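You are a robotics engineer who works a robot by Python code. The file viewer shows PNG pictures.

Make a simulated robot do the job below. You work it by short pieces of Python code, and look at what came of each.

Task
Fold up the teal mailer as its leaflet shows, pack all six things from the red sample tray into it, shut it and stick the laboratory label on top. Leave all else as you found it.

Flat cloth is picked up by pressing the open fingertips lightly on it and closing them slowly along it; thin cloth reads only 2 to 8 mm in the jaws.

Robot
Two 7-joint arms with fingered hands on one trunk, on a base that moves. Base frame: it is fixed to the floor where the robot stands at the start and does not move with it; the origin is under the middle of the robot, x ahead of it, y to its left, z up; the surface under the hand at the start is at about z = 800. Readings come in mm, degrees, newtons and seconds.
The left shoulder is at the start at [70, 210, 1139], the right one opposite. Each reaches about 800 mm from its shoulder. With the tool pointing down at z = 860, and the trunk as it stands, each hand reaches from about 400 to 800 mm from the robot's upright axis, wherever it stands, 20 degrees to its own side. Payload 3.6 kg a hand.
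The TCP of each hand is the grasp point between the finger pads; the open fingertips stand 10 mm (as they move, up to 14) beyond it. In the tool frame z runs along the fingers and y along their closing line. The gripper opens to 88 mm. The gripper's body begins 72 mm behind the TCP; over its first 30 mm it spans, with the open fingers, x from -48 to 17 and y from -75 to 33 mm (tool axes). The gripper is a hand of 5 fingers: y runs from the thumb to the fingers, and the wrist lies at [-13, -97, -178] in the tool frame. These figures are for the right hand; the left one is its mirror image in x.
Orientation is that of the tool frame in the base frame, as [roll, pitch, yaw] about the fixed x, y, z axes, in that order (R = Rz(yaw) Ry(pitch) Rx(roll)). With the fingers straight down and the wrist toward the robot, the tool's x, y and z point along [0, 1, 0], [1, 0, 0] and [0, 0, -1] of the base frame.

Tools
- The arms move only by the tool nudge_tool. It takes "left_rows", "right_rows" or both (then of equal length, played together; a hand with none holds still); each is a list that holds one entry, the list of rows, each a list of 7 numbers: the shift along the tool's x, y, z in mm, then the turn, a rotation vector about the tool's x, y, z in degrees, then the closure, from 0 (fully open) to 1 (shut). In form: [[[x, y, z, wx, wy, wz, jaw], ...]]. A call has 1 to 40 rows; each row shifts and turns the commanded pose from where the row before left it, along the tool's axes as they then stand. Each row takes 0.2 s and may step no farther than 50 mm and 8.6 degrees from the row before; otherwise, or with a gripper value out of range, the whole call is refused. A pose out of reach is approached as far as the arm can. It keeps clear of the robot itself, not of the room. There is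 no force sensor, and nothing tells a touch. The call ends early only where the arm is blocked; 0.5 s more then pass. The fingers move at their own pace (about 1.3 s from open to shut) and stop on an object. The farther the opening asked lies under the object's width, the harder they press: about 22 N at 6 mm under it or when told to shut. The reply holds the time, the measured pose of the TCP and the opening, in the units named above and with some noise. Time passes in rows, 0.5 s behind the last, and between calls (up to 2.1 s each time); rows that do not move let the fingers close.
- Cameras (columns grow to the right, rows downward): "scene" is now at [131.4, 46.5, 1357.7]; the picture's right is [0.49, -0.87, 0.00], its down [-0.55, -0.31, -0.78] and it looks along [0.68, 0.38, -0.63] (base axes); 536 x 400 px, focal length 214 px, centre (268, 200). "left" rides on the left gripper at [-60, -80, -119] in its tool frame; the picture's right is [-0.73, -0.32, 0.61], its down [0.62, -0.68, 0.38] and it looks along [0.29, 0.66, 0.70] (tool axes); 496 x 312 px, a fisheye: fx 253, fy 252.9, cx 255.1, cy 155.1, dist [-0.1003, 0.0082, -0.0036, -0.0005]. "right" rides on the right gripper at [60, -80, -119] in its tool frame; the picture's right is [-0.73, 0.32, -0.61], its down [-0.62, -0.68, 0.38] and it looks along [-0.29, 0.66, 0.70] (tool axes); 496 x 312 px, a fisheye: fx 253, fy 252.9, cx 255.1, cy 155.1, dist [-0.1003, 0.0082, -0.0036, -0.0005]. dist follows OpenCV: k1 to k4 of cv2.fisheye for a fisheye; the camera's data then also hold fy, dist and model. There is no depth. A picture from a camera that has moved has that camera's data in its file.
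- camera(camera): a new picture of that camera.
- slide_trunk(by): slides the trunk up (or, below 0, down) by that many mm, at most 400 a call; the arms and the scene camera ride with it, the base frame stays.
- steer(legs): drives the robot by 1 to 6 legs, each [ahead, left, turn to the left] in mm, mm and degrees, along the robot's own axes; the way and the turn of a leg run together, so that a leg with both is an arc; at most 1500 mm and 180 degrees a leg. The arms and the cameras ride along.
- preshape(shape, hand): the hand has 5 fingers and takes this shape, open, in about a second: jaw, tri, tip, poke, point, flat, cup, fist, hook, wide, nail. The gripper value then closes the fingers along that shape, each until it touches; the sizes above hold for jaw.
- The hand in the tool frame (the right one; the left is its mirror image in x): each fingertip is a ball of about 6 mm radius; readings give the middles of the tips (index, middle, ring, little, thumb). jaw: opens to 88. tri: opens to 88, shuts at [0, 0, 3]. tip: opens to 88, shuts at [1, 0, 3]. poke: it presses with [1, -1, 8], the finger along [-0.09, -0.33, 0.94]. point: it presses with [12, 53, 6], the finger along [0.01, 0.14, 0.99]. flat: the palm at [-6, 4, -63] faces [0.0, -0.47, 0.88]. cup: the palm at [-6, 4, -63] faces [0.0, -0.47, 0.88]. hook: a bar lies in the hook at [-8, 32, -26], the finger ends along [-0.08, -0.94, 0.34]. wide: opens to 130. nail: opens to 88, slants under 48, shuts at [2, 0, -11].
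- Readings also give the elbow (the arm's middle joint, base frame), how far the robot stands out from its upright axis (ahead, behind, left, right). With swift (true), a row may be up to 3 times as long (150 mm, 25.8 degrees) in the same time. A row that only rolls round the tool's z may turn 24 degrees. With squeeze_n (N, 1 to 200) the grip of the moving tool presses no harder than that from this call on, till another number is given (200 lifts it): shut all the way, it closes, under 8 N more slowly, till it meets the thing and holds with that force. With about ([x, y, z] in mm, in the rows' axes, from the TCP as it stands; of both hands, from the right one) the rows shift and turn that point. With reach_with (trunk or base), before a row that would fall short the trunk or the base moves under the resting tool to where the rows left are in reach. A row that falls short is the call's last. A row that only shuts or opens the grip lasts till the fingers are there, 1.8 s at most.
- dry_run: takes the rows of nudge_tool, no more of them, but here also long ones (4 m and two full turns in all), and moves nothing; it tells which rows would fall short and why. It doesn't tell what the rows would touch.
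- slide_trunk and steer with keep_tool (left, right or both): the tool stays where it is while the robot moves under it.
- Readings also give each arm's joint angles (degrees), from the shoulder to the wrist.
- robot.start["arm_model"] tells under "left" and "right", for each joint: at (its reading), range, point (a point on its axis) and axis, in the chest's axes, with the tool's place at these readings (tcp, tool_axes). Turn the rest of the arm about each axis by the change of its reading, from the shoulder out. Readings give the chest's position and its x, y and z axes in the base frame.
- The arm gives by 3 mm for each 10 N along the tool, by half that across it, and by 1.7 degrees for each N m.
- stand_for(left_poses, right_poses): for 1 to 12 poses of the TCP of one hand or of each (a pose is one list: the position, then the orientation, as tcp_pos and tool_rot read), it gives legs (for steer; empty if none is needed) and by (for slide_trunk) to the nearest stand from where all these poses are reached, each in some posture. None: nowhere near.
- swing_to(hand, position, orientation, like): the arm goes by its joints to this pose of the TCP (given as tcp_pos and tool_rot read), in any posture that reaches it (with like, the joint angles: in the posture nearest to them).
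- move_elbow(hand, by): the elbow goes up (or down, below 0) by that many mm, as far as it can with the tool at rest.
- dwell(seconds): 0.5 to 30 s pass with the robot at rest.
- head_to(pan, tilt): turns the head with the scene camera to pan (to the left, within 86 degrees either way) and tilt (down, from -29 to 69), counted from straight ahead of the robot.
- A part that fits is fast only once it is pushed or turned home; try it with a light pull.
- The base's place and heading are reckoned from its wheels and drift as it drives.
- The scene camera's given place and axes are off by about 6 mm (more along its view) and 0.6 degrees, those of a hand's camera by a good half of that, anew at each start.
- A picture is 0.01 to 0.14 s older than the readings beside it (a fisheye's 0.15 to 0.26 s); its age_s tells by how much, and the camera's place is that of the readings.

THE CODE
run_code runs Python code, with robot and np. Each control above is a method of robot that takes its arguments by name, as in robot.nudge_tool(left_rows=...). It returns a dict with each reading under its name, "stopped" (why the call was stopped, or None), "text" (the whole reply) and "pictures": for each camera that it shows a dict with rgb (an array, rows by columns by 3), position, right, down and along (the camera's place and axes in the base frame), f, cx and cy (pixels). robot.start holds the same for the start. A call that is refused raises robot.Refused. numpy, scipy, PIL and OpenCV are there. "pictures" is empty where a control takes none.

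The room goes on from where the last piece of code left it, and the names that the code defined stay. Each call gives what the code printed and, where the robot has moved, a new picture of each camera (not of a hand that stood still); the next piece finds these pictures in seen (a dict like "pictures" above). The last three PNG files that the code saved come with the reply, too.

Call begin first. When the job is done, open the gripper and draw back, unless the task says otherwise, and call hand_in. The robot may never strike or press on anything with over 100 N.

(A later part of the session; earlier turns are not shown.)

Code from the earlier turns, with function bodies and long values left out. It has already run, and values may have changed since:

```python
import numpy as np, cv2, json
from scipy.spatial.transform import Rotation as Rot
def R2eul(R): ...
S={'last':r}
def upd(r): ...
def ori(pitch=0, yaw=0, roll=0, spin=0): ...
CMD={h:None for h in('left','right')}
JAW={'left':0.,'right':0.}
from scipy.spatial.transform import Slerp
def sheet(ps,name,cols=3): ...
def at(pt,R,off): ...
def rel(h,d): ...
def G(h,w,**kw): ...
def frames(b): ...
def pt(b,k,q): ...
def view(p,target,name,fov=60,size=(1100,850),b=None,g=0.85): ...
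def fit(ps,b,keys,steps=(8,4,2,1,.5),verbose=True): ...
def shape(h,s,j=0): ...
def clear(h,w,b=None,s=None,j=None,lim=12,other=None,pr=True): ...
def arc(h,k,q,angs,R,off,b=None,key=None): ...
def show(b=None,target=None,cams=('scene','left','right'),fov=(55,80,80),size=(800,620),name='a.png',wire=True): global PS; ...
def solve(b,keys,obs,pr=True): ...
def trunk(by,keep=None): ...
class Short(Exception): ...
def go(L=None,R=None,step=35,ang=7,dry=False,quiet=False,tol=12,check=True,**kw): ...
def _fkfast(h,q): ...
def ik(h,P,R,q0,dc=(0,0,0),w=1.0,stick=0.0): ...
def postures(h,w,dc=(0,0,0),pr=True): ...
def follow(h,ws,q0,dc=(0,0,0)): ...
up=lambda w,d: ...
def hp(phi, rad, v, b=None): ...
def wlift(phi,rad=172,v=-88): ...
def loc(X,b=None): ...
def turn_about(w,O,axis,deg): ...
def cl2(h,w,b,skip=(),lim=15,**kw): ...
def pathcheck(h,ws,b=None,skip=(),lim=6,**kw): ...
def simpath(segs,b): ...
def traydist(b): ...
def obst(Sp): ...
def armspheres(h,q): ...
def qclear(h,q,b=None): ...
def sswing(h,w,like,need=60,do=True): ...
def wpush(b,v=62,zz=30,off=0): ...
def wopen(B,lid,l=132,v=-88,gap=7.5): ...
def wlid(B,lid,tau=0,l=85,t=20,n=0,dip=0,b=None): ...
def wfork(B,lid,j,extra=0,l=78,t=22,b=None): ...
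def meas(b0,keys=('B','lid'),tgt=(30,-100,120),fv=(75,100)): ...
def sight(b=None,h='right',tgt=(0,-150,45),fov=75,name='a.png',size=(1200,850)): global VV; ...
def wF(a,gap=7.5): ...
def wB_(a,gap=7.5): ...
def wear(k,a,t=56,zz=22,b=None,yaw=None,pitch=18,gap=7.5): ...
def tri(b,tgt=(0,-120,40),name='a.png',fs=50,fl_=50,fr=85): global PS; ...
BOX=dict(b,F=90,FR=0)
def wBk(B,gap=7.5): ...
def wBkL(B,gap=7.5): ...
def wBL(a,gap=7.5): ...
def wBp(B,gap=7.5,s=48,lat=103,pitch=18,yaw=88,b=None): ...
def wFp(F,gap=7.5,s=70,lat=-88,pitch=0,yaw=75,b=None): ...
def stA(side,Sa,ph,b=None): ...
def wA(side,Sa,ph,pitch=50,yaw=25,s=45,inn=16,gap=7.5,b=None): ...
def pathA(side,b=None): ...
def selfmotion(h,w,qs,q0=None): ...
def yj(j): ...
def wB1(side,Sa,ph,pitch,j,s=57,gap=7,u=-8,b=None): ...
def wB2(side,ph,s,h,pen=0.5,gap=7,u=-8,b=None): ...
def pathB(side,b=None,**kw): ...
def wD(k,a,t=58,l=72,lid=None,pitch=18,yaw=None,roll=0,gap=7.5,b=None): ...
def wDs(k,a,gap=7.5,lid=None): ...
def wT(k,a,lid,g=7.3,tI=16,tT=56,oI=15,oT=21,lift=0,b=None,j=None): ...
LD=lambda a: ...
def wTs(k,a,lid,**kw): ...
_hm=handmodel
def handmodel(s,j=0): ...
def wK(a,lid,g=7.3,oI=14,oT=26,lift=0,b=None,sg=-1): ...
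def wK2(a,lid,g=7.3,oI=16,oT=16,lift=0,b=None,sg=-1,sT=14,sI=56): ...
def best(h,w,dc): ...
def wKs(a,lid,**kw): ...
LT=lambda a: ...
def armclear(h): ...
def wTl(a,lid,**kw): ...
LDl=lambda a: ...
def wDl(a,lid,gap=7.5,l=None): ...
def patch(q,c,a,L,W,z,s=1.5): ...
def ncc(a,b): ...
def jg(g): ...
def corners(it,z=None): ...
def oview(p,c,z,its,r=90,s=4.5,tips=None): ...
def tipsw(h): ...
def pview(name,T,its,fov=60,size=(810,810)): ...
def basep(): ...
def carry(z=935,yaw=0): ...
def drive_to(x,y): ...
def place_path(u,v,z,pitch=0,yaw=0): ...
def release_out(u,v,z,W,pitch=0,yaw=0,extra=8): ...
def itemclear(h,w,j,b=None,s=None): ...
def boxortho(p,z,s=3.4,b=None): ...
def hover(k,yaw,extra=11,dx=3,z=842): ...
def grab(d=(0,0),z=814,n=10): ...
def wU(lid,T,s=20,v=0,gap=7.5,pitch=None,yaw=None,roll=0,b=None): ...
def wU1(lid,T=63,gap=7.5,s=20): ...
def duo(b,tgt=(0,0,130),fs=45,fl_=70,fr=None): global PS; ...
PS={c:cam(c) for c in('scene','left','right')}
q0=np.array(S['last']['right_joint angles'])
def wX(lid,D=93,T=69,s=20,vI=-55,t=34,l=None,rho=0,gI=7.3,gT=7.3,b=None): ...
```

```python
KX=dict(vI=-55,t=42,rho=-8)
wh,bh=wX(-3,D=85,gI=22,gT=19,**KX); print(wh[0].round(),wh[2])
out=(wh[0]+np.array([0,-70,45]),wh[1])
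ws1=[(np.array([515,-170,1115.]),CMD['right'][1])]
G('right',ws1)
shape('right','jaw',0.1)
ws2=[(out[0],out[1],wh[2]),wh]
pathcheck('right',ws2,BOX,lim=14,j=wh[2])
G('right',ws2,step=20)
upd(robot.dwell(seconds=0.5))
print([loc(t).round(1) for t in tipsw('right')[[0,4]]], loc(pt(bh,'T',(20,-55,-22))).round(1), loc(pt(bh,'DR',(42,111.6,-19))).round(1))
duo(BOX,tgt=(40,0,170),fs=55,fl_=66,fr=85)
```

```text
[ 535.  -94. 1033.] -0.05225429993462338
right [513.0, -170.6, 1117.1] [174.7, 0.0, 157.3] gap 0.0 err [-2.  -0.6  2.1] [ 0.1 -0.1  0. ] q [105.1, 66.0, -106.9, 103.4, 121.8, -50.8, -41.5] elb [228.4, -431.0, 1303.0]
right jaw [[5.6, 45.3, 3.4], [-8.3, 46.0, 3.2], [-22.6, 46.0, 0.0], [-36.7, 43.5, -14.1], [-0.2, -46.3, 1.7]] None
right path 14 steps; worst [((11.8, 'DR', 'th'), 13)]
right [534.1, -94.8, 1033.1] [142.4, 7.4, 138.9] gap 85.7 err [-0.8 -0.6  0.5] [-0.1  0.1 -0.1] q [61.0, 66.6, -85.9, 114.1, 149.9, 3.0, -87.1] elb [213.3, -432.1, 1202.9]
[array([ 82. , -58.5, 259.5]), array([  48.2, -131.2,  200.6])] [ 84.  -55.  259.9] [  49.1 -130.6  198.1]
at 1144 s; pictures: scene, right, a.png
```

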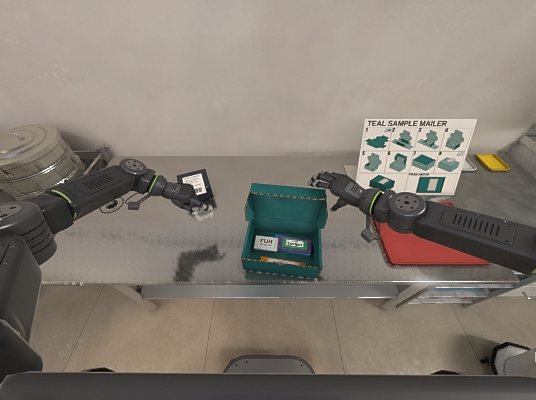

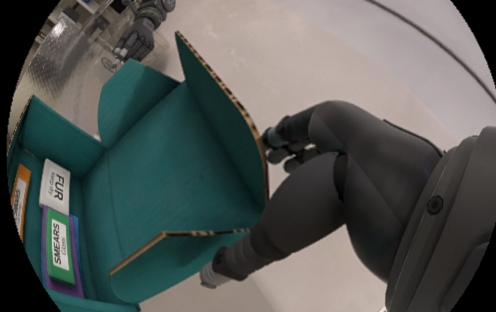

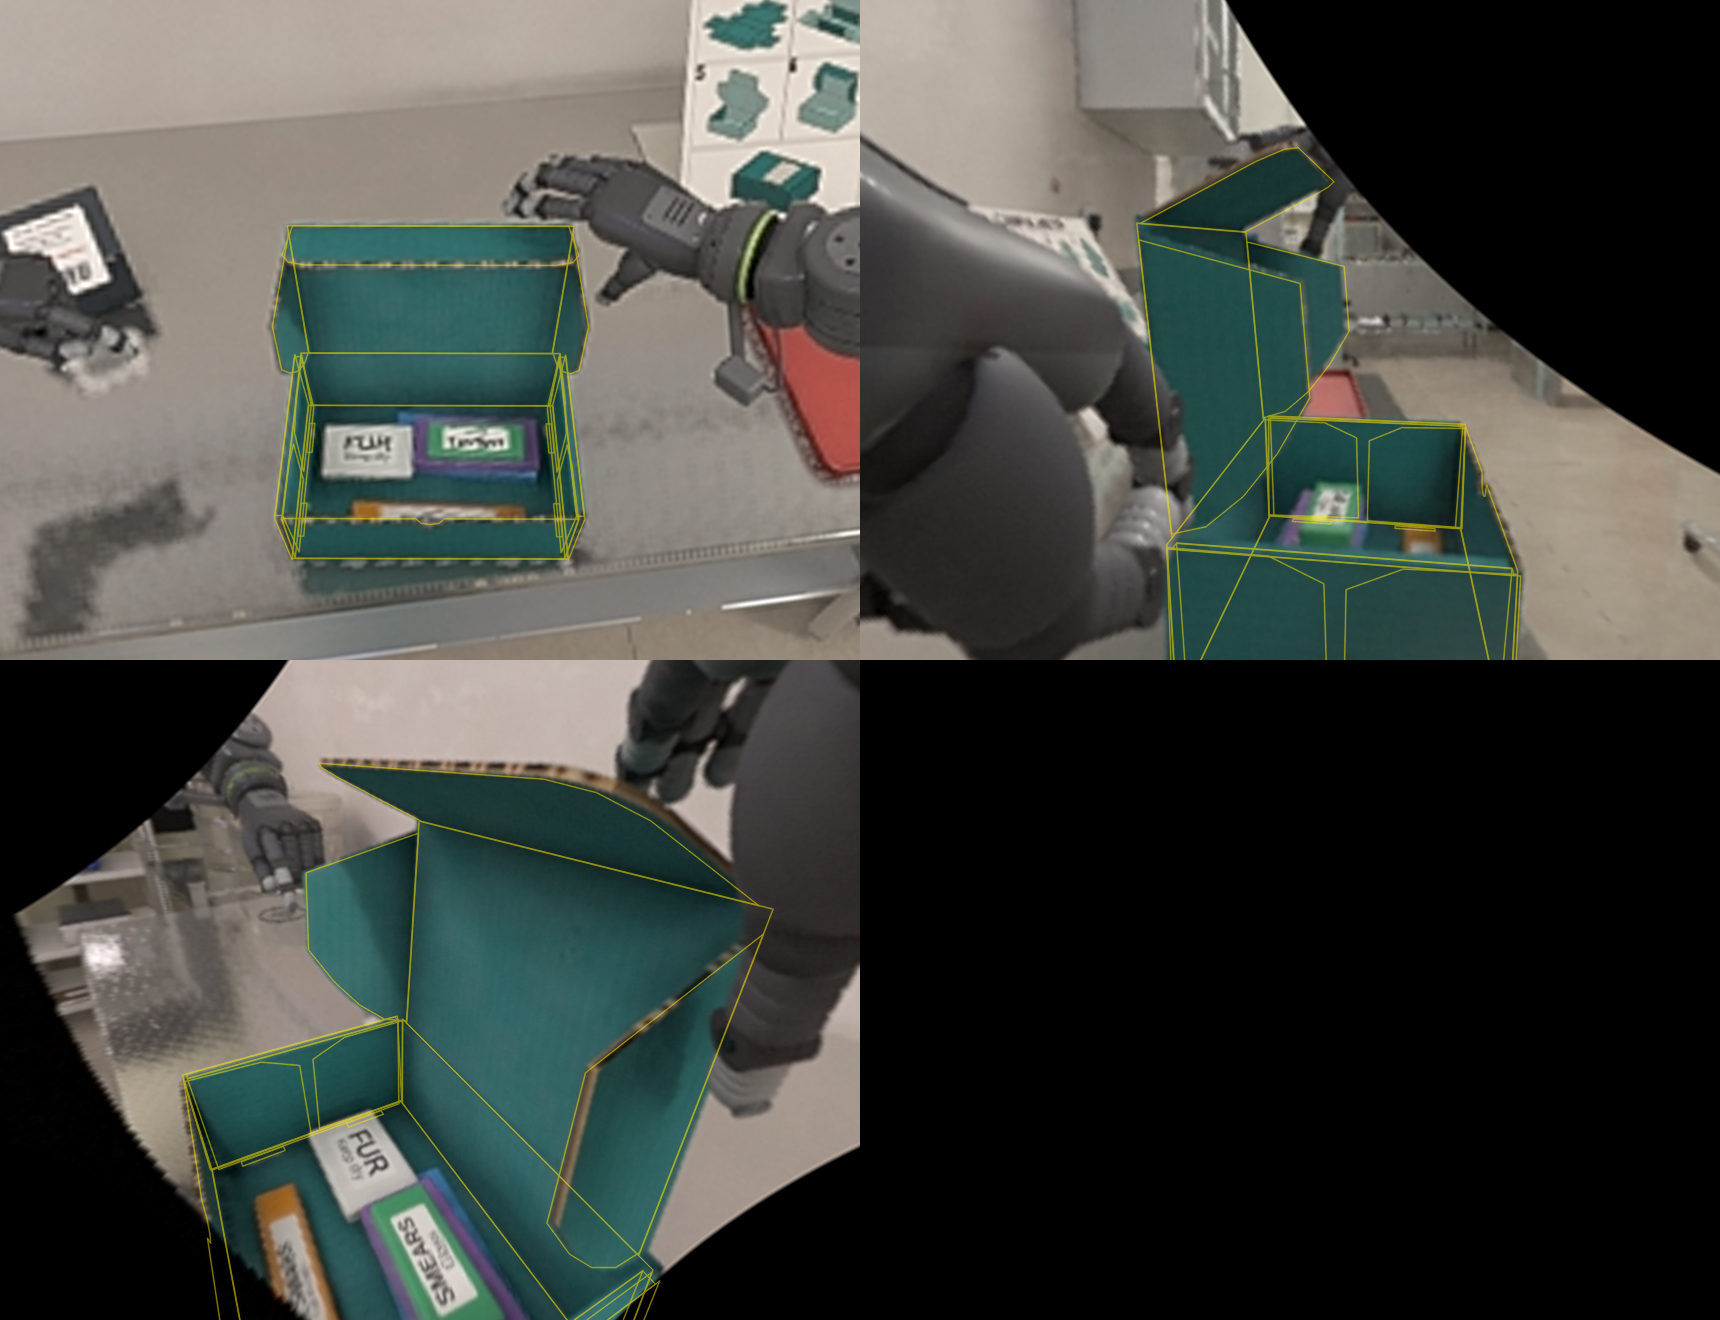

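```python
def wY(lid,D=93,gap=7.5): return wD('DL',D,t=50,l=96,lid=lid,pitch=18,yaw=82,gap=gap)
seq=[(-3,85,11,14,24),(2,85,7.3,11,16),(7,85,7.3,9,10),(10,93,7.3,7.3,7.5)]
wr=[wX(l,D=D,gI=gi,gT=gt,**KX)[0] for l,D,gi,gt,gl in seq]; wl=[wY(l,D,gl)[0] for l,D,gi,gt,gl in seq]
wr2=[wX(l,**KX)[0] for l in(16,22,28,34,40)]; wl2=[wY(l)[0] for l in(16,22,28,34,40)]
for l in(10,25,40):
    w,b=wY(l); print(l,w[0].round(),cl2('left',w,b,lim=15))
pre=[up(wl[0],[0,45,10])]
pathcheck('left',pre+wl[:1],BOX,lim=14)
go(L=pre+wl+wl2,R=[wr[0]]+wr+wr2,step=15,dry=True)
```

```text
10 [521. 170. 956.] [(0.2, 'DL', 'f0')]
25 [500. 172. 937.] [(0.2, 'DL', 'f0')]
40 [485. 174. 913.] [(0.2, 'DL', 'f0')]
left path 9 steps; worst []
17 rows: ['every row is in reach']
at 1144 s; pictures: scene
```

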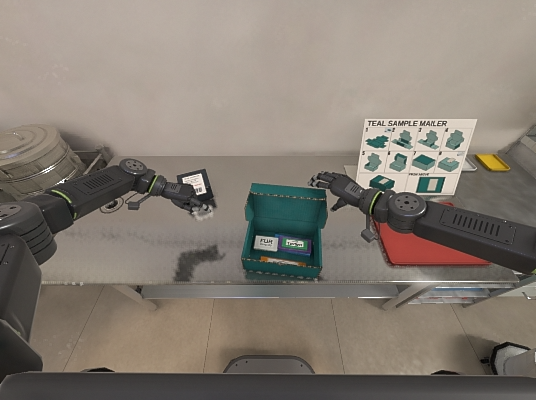

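```python
G('left',pre+wl[:1],step=20)
go(L=wl,R=wr,step=6,ang=3)
upd(robot.dwell(seconds=0.6))
b=wX(10,**KX)[1]; b['DL']=93
print([loc(t).round(1) for t in tipsw('right')[[0,4]]], loc(pt(b,'T',(20,-55,-7.3))).round(1), loc(pt(b,'DR',(42,111.6,-7.3))).round(1))
print(loc(tipsw('left')[0]).round(1),loc(pt(b,'DL',(50,-96,-7.5))).round(1))
duo(b,tgt=(30,0,150),fs=45,fl_=80,fr=85)
```

```text
left [548.8, 189.0, 967.5] [162.2, 0.0, 0.8] gap 80.5 err [ 1.5 -0.7 -0.4] [ 0.2  0.  -0. ] q [72.3, 45.1, -92.6, 75.2, 140.6, -53.5, -87.0] elb [303.4, 459.1, 1203.3]
left [520.2, 170.0, 955.2] [162.2, 0.0, 0.8] gap 80.5 err [-0.3  0.5 -0.9] [ 0.2  0.  -0. ] q [70.4, 47.0, -93.5, 83.1, 137.8, -47.2, -84.2] elb [295.6, 464.8, 1197.4]
right [499.8, -82.3, 1020.0] [135.7, 13.6, 137.4] gap 65.6 err [-0.9 -1.2  1.3] [-0.2  0.2 -0.1] q [29.9, 65.3, -59.6, 119.7, 121.4, 6.3, -76.7] elb [168.3, -429.2, 1154.2]
[array([ 40.8, -55.7, 242.9]), array([  22.4, -110.9,  192.3])] [ 40.9 -55.  242.1] [  22.  -113.1  188.1]
[ 13.9 113.7 169.8] [ 16.2 112.9 171.5]
at 1150 s; pictures: scene, right, left, a.png
```

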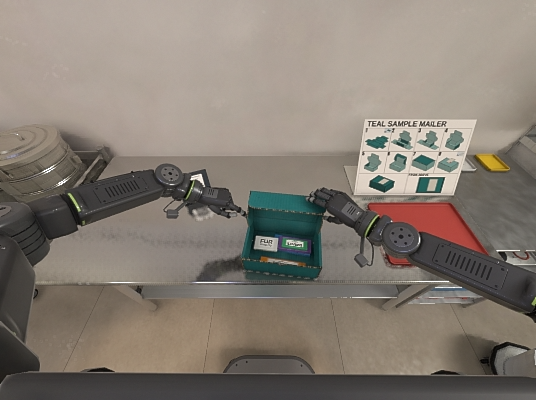

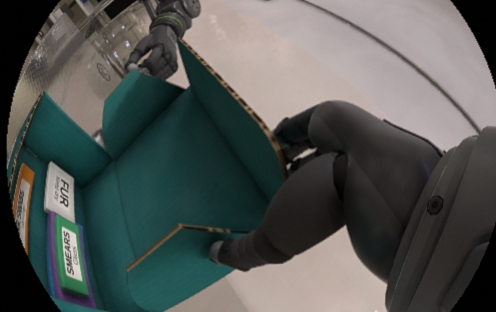

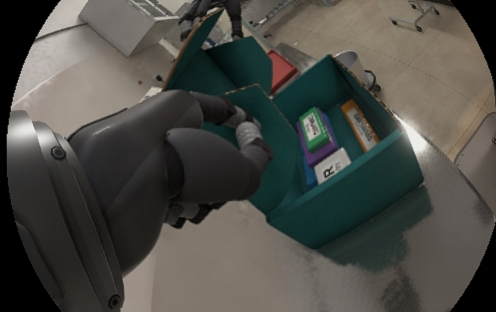

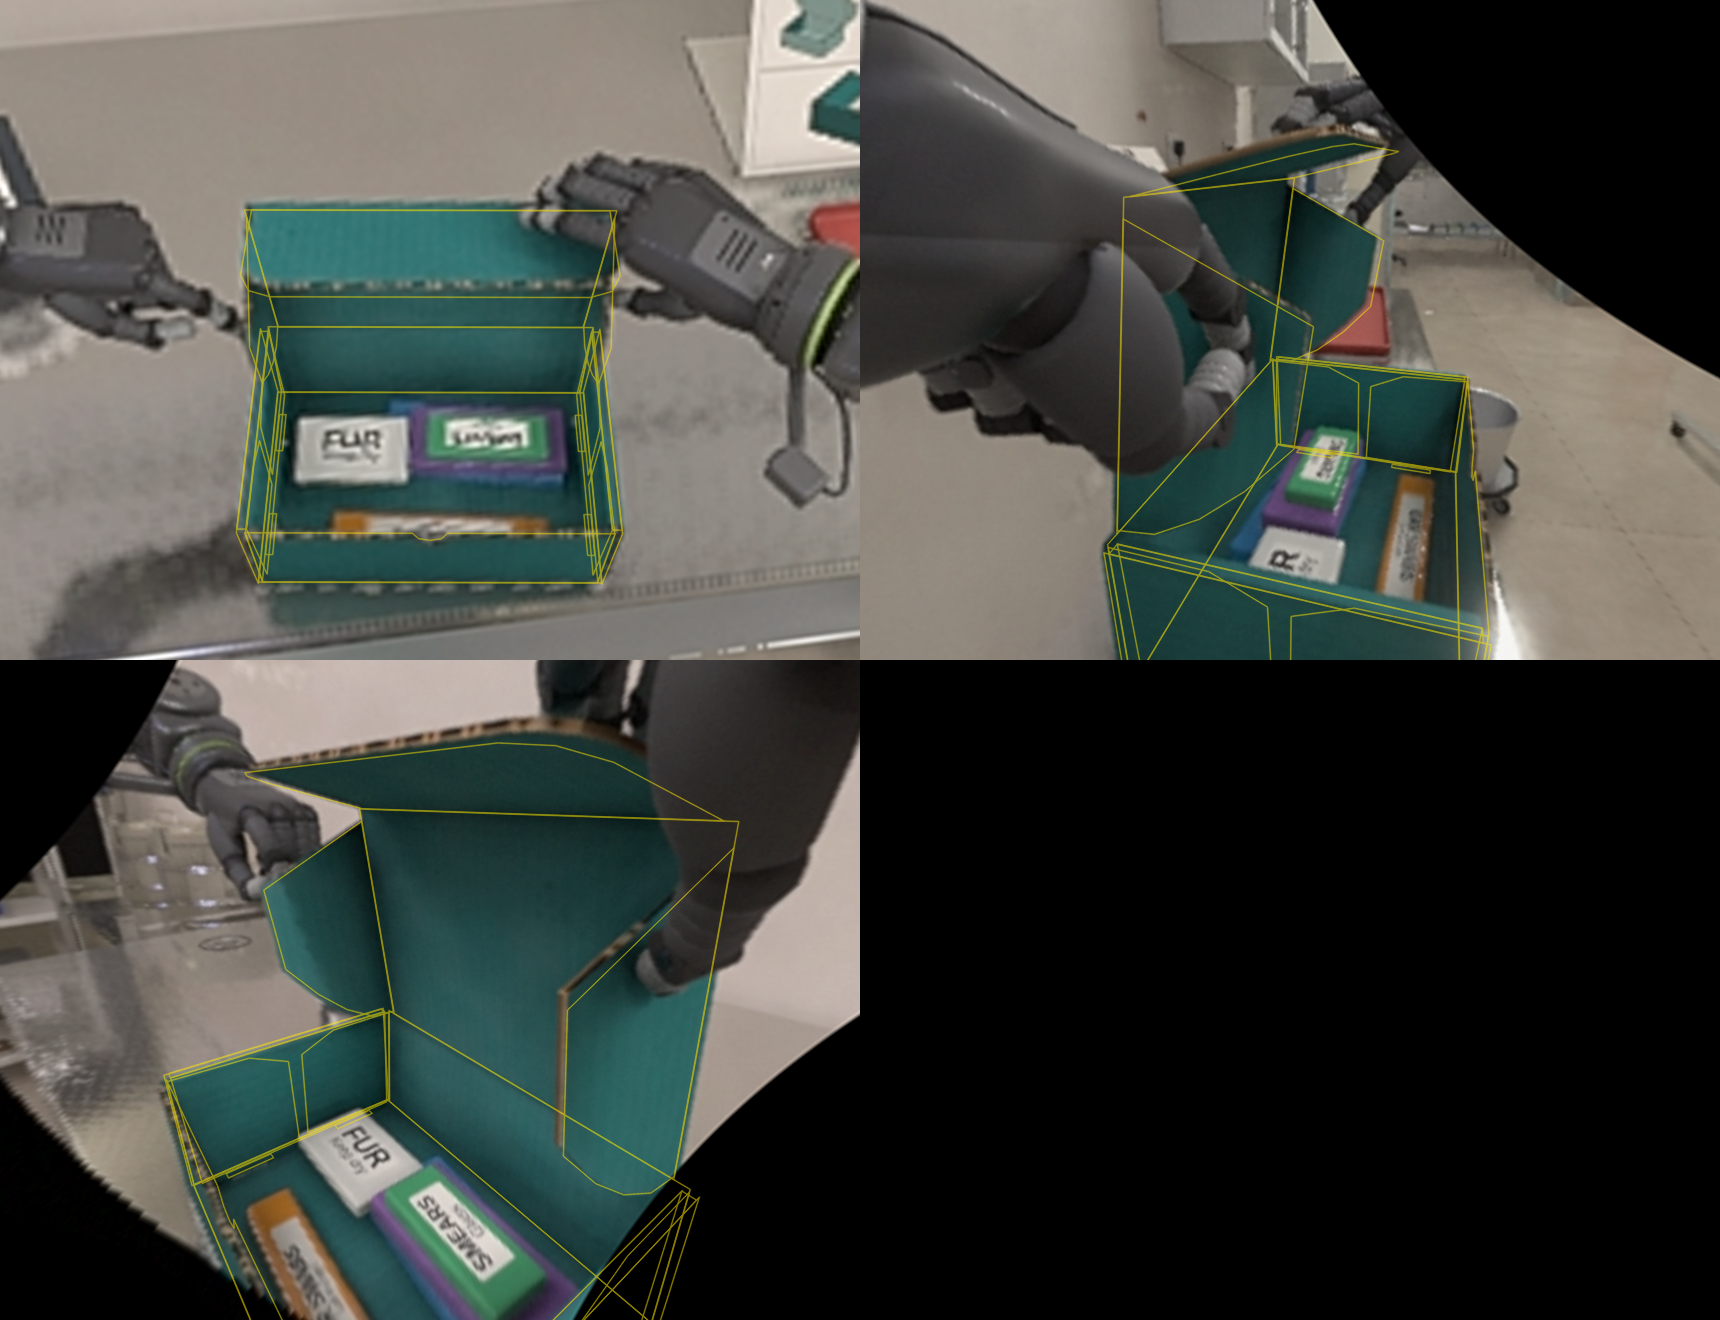

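```python
L_=(16,22,28,33)
go(L=[wY(l,94)[0] for l in L_],R=[wX(l,**KX)[0] for l in L_],step=6,ang=3)
b=wX(31.5,**KX)[1]; b['DL']=93
duo(b,tgt=(10,0,130),fs=45,fl_=80,fr=85)
```

```text
left [492.1, 173.6, 923.1] [162.0, 0.0, 0.9] gap 80.4 err [ 0.9  1.3 -1.3] [-0.  -0.   0.1] q [66.5, 49.3, -95.0, 87.1, 137.7, -42.8, -87.3] elb [285.4, 474.8, 1187.2]
right [450.9, -76.6, 990.0] [125.4, 25.7, 141.5] gap 66.7 err [-2.3 -1.5  0.5] [ 0.2 -0.1 -0.1] q [-12.8, 36.6, -11.0, 116.6, 119.2, -28.4, -111.8] elb [51.2, -336.0, 1027.0]
at 1153 s; pictures: scene, right, left, a.png
```

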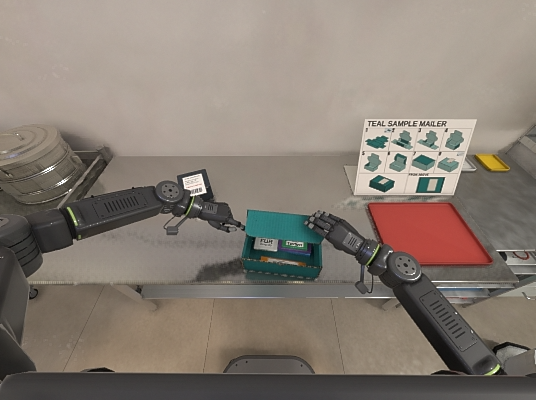

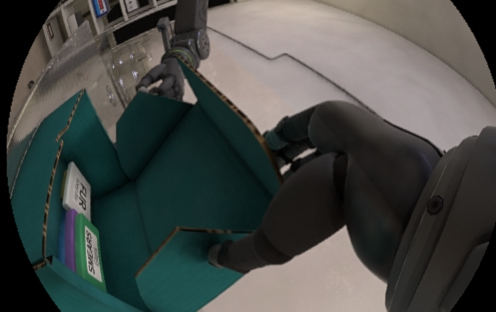

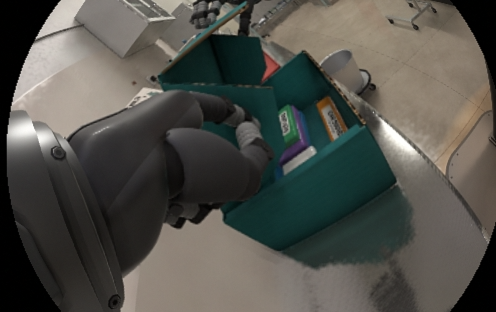

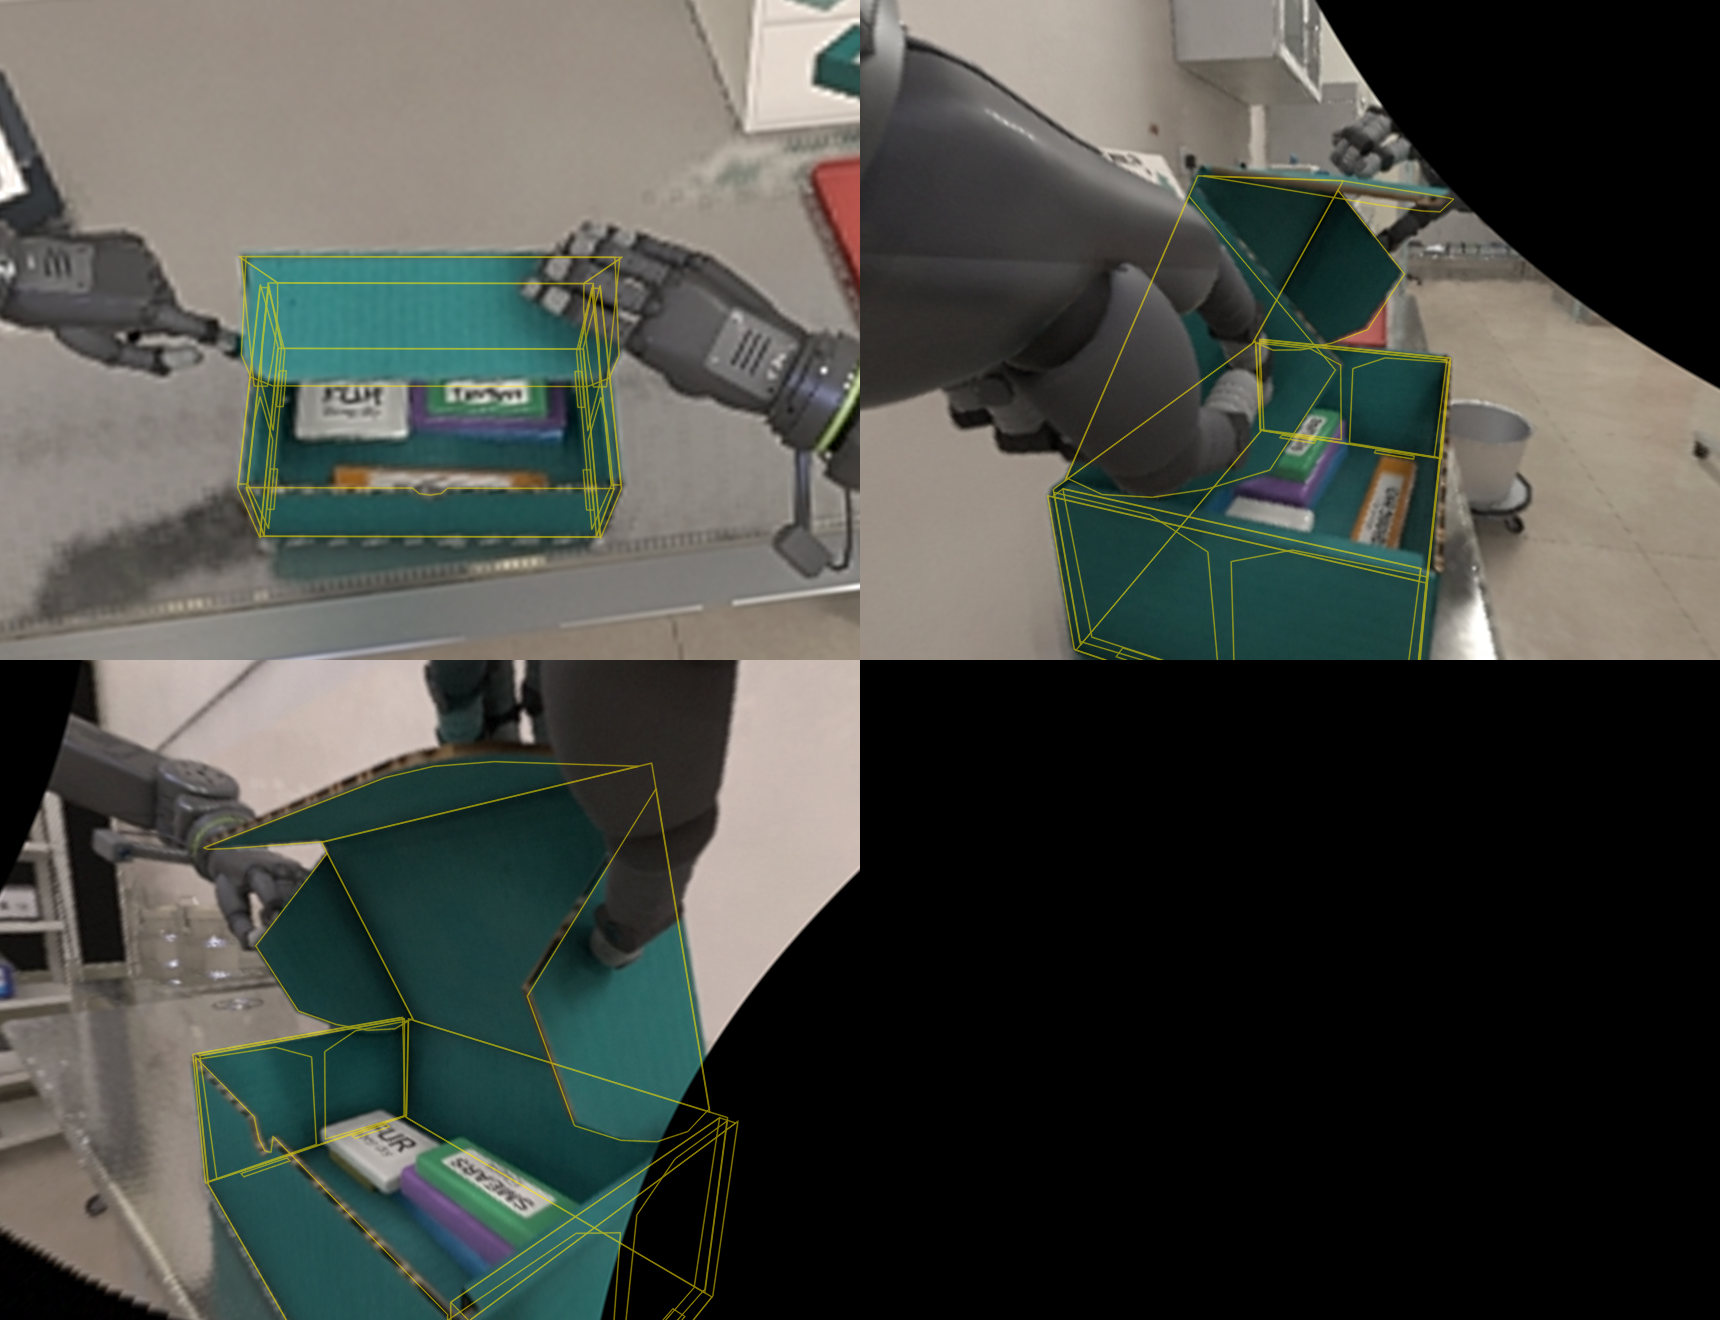

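```python
def wX2(l,**kw): return wX(l,vI=-55,t=42,rho=-8+0.6*(l-33),**kw)
L_=(38,43,48)
for l in L_:
    w,b=wX2(l); print(l,cl2('right',w,b,lim=12,j=w[2]))
go(L=[wY(l,94)[0] for l in L_],R=[wX2(l)[0] for l in L_],step=6,ang=3)
b=wX2(46.5)[1]; b['DL']=93
print(armclear('right'))
duo(b,tgt=(0,0,110),fs=45,fl_=80,fr=85)
```

```text
38 [(0.1, 'DR', 'th'), (0.4, 'T', 'f0'), (3.6, 'T', 'f1'), (6.0, 'lid', 'f1'), (9.2, 'T', 'f2')]
43 [(0.2, 'DR', 'th'), (0.4, 'T', 'f0'), (2.7, 'T', 'f1'), (5.0, 'lid', 'f1'), (7.9, 'T', 'f2')]
48 [(0.2, 'DR', 'th'), (0.4, 'T', 'f0'), (1.8, 'T', 'f1'), (3.9, 'lid', 'f1'), (6.6, 'T', 'f2')]
left [479.4, 174.0, 897.2] [162.2, -0.1, 0.7] gap 80.4 err [-0.5  0.2 -1.3] [ 0.2 -0.1 -0.1] q [62.6, 49.1, -94.2, 86.2, 137.5, -41.5, -90.3] elb [275.9, 473.2, 1168.9]
right [429.9, -72.1, 962.4] [126.2, 29.3, 153.5] gap 66.6 err [-0.6 -0.   1. ] [0.3 0.2 0.2] q [-11.5, 36.1, -10.9, 109.7, 124.2, -44.0, -121.8] elb [55.0, -335.4, 1025.6]
{'tray': 157, 'table': 147, 'box': 146}
at 1155 s; pictures: scene, right, left, a.png
```

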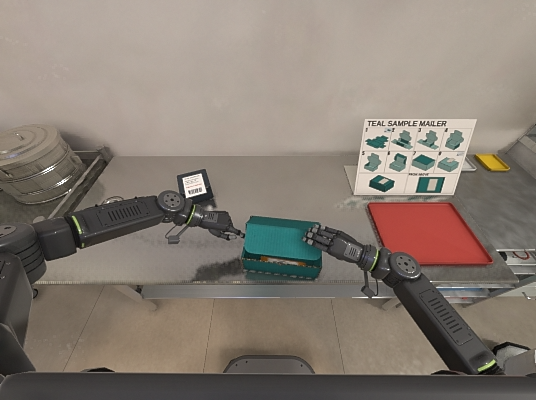

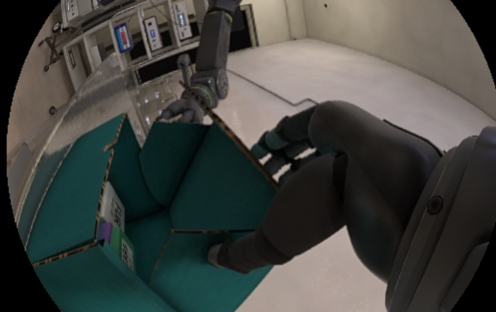

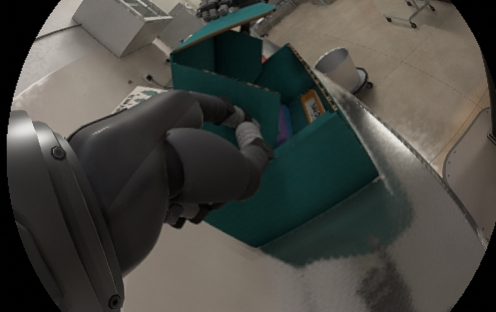

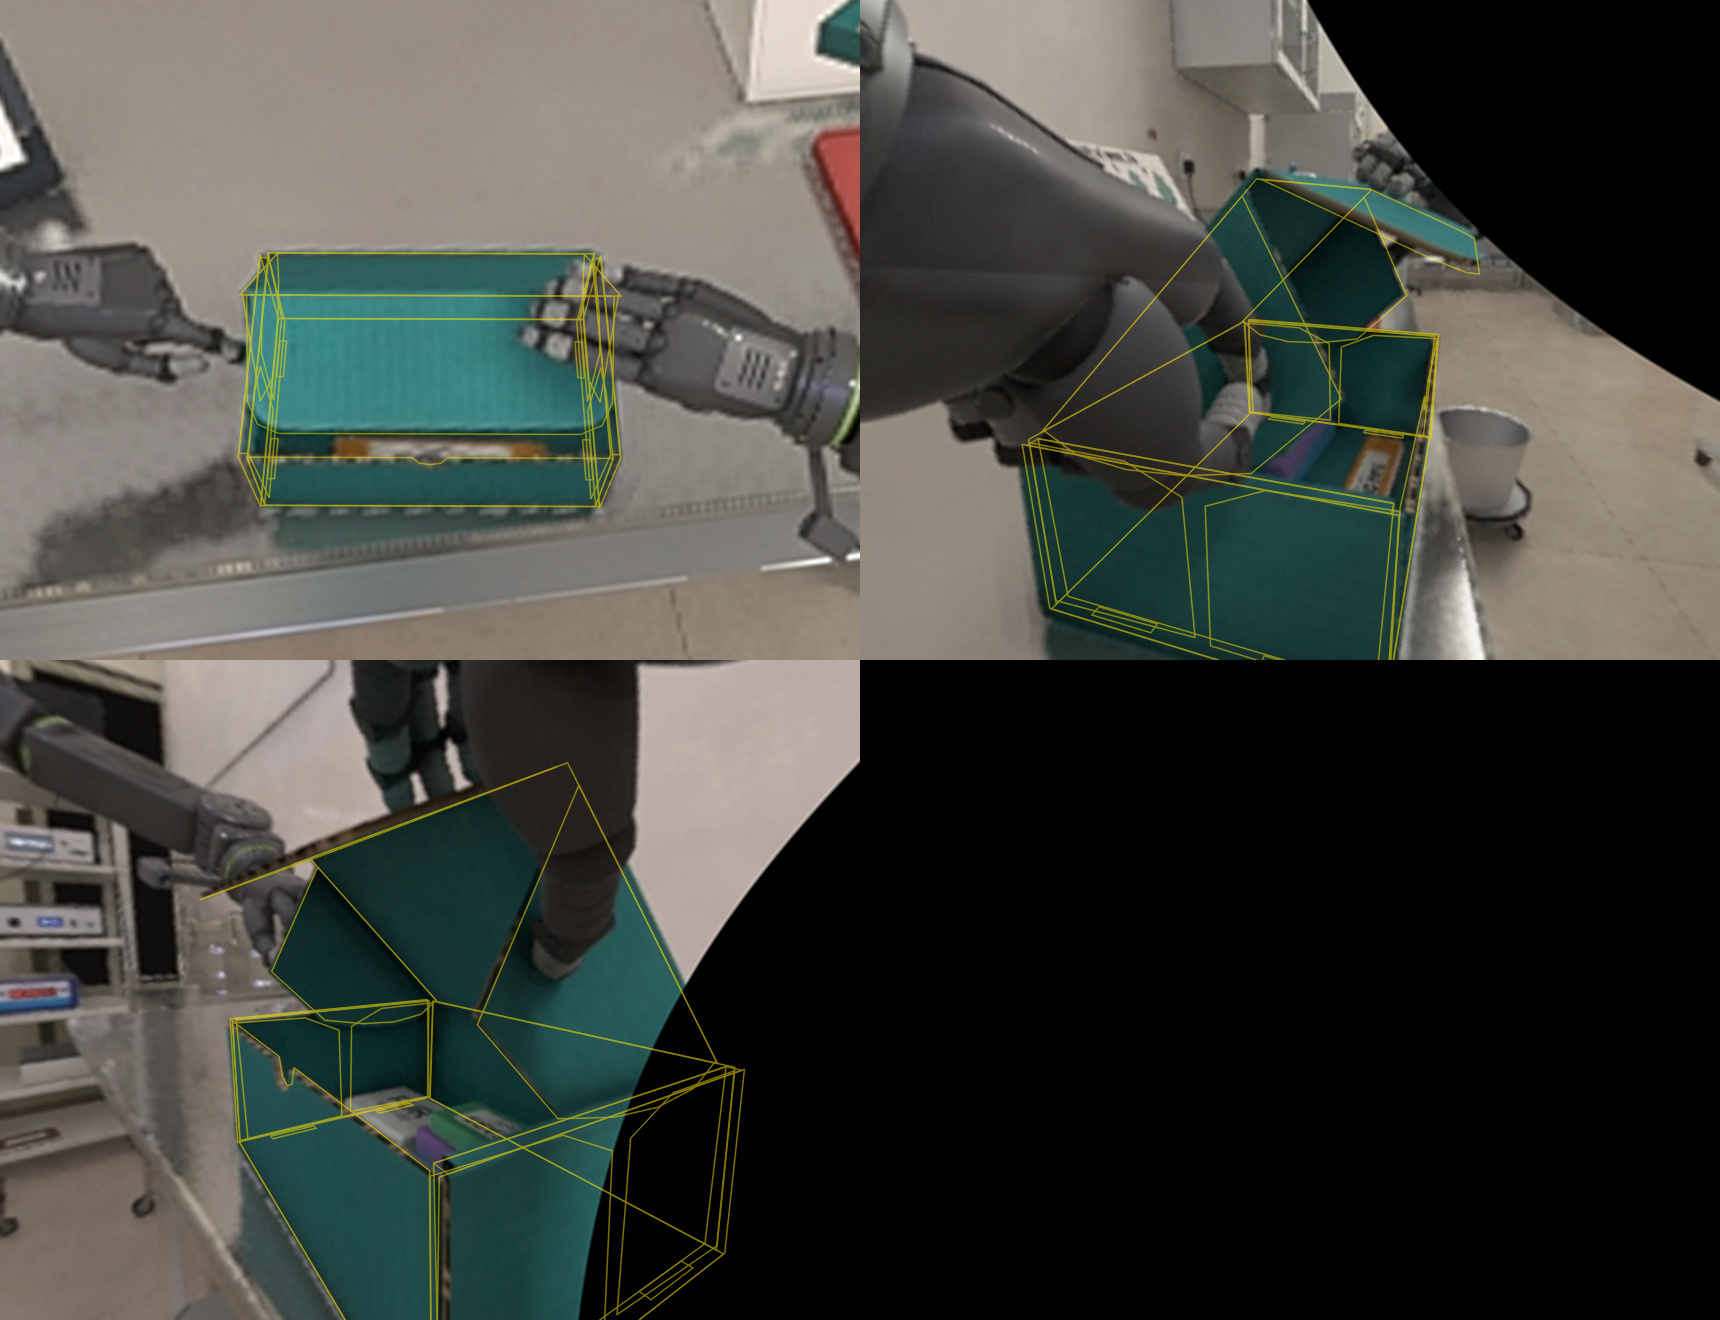

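```python
BOX.update(x=478.5,lid=46.5,T=69,DL=88,DR=88)
G('left',[rel('left',(2,30,5)),(np.array([545,290,935.]),ori(18,-90))],step=15)
R2=ori(25,78+BOX['th']); Rc=CMD['right'][1]; jc=JAW['right']
I0=CMD['right'][0]+Rc@np.array([5,yj(jc),3.])
sl=Slerp([0,1],Rot.from_matrix([Rc,R2])) if 'Slerp' in globals() else None
from scipy.spatial.transform import Slerp
sl=Slerp([0,1],Rot.from_matrix([Rc,R2]))
wsA=[]
for f in(.25,.5,.75,1):
    j=jc*(1-f); R=sl(f).as_matrix(); wsA.append((I0-R@np.array([5,yj(j),3.]),R,j))
for w in wsA: print(cl2('right',w,dict(BOX,lid=48),lim=14,j=w[2]))
def wM(lid,k,q,T=69):
    b=dict(BOX,lid=lid,T=T); return at(pt(b,k,q),R2,(-9,yj(0),3)),b
B_=[wM(56,'T',(1,-55,-7.5)),wM(64,'lid',(143,-55,-7.5)),wM(72,'lid',(138,-55,-7.5)),wM(81,'lid',(136,-55,-7.5))]
for w,b in B_: print(b['lid'],w[0].round(),cl2('right',w,b,lim=14,j=0))
G('right',wsA+[w for w,b in B_],step=8,ang=4,dry=True)
```

```text
left [545.5, 291.8, 935.4] [161.8, 0.1, -0.2] gap 0.0 err [0.5 1.8 0.4] [-0.2  0.1 -0.2] q [65.7, 48.2, -87.2, 60.0, 143.1, -68.1, -101.5] elb [287.3, 470.1, 1182.0]
[(-0.6, 'T', 'f1'), (-0.3, 'T', 'f0'), (1.1, 'lid', 'f1'), (3.9, 'DR', 'th'), (4.5, 'T', 'f2')]
[(-2.4, 'T', 'f1'), (-0.2, 'T', 'f0'), (-0.2, 'lid', 'f1'), (2.5, 'T', 'f2'), (2.5, 'lid', 'f2')]
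[(-4.3, 'T', 'f1'), (-1.0, 'lid', 'f1'), (-0.2, 'T', 'f0'), (0.7, 'lid', 'f2'), (0.8, 'T', 'f2')]
[(-6.0, 'T', 'f1'), (-1.3, 'lid', 'f2'), (-1.0, 'lid', 'f1'), (-0.2, 'T', 'f0'), (0.1, 'T', 'f2')]
56 [402. -81. 959.] [(0.2, 'T', 'f1'), (0.3, 'lid', 'f1'), (4.5, 'lid', 'f2'), (4.7, 'T', 'f2'), (7.7, 'T', 'f0')]
64 [405. -81. 940.] [(-0.8, 'T', 'f0'), (-0.6, 'lid', 'f0'), (0.2, 'lid', 'f1'), (2.0, 'T', 'f1'), (8.9, 'lid', 'f2')]
72 [400. -81. 920.] [(-3.6, 'T', 'f0'), (-3.6, 'lid', 'f0'), (0.2, 'lid', 'f1'), (5.6, 'T', 'f1'), (7.3, 'lid', 'f2')]
81 [396. -80. 899.] [(-2.3, 'T', 'f0'), (-2.3, 'lid', 'f0'), (0.2, 'lid', 'f1'), (5.4, 'lid', 'f2'), (7.3, 'T', 'f1')]
23 rows: ['every row is in reach']
at 1158 s; pictures: scene, left
```

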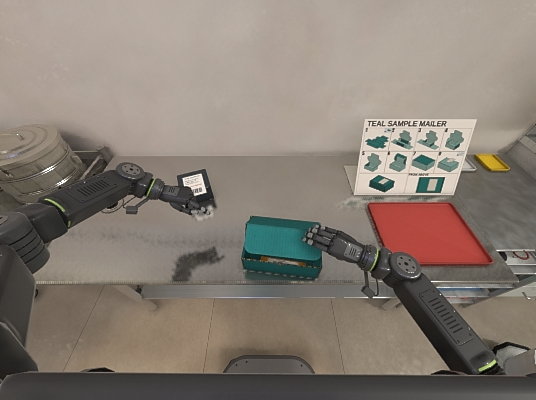

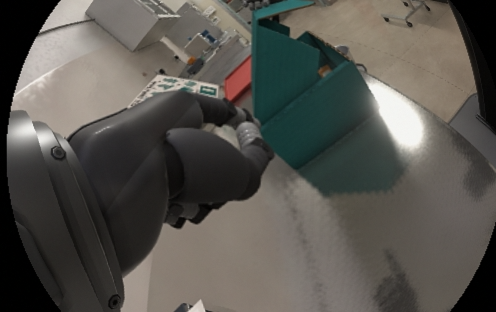

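```python
G('right',wsA+[w for w,b in B_[:2]],step=7,ang=4)
b=dict(BOX,lid=64,T=69)
duo(b,tgt=(-20,0,100),fs=40,fl_=55,fr=85)
```

```text
right [404.2, -81.9, 941.4] [154.9, -0.1, 161.0] gap 87.4 err [-0.6 -0.7  1.6] [0.1 0.1 0.2] q [10.1, 59.9, -37.6, 117.2, 100.1, -34.8, -57.0] elb [130.7, -414.9, 1113.4]
at 1163 s; pictures: scene, right, a.png
```

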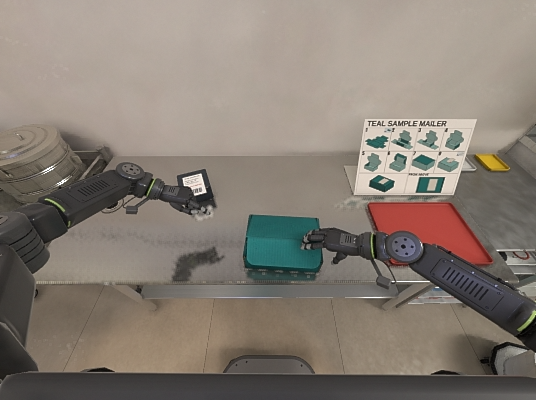

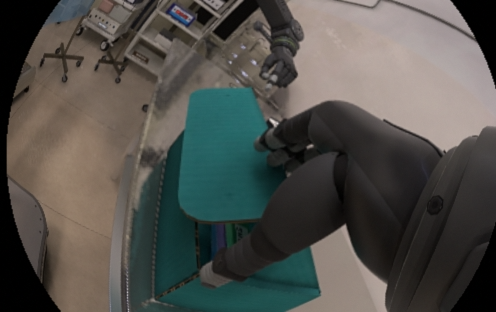

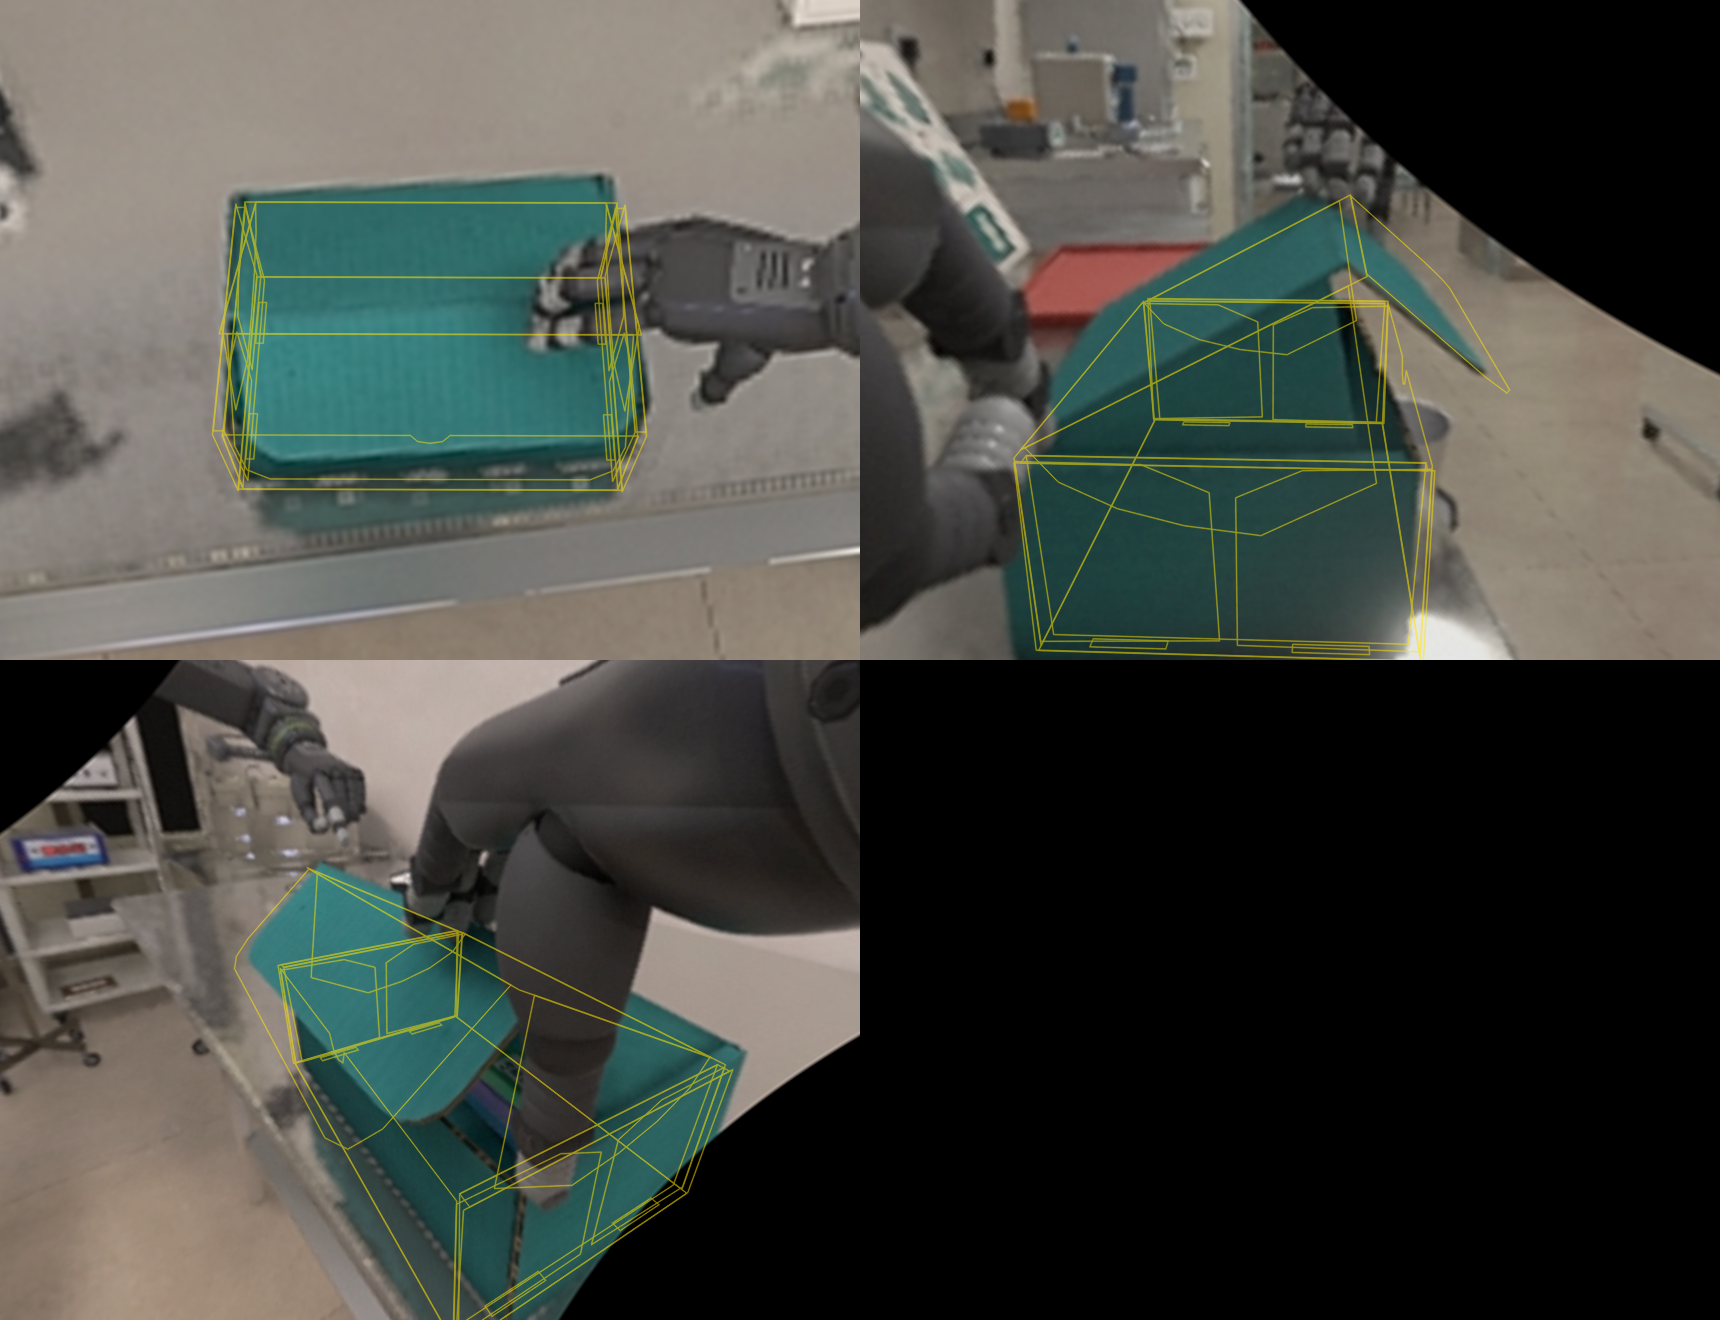

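```python
b=fit(list(PS.values()),dict(BOX,x=490,th=-5,lid=63,T=69),['x','y','th','lid','T'],steps=(2,1,.5))
F=frames(b)
for t in tipsw('right'): print('lid',((t-F['lid'][:3,3])@F['lid'][:3,:3]).round(1),'T',((t-F['T'][:3,3])@F['T'][:3,:3]).round(1))
T=pt(b,'base',(-20,0,100))
sheet([view(PS['scene'],T,None,fov=40,size=(860,660),b=b),view(PS['left'],T,None,fov=55,size=(860,660),b=b),view(PS['right'],T,None,fov=85,size=(860,660),b=b)],'a.png',2)
```

```text
{'x': 492.5, 'y': 6.5, 'th': -2.9, 'lid': 62.5, 'T': 67.5} cost 4484
lid [172.4 -47.5  10.6] T [ 18.9 -47.5 -18. ]
lid [160.6 -51.9   5.4] T [  9.7 -51.9  -9.1]
lid [150.6 -55.   -4.7] T [ -3.5 -55.   -3.7]
lid [148.4 -67.2 -21.7] T [-20.1 -67.2  -8.2]
lid [ 169.2 -135.2   56. ] T [  59.7 -135.2    2.4]
at 1163 s; pictures: a.png
```

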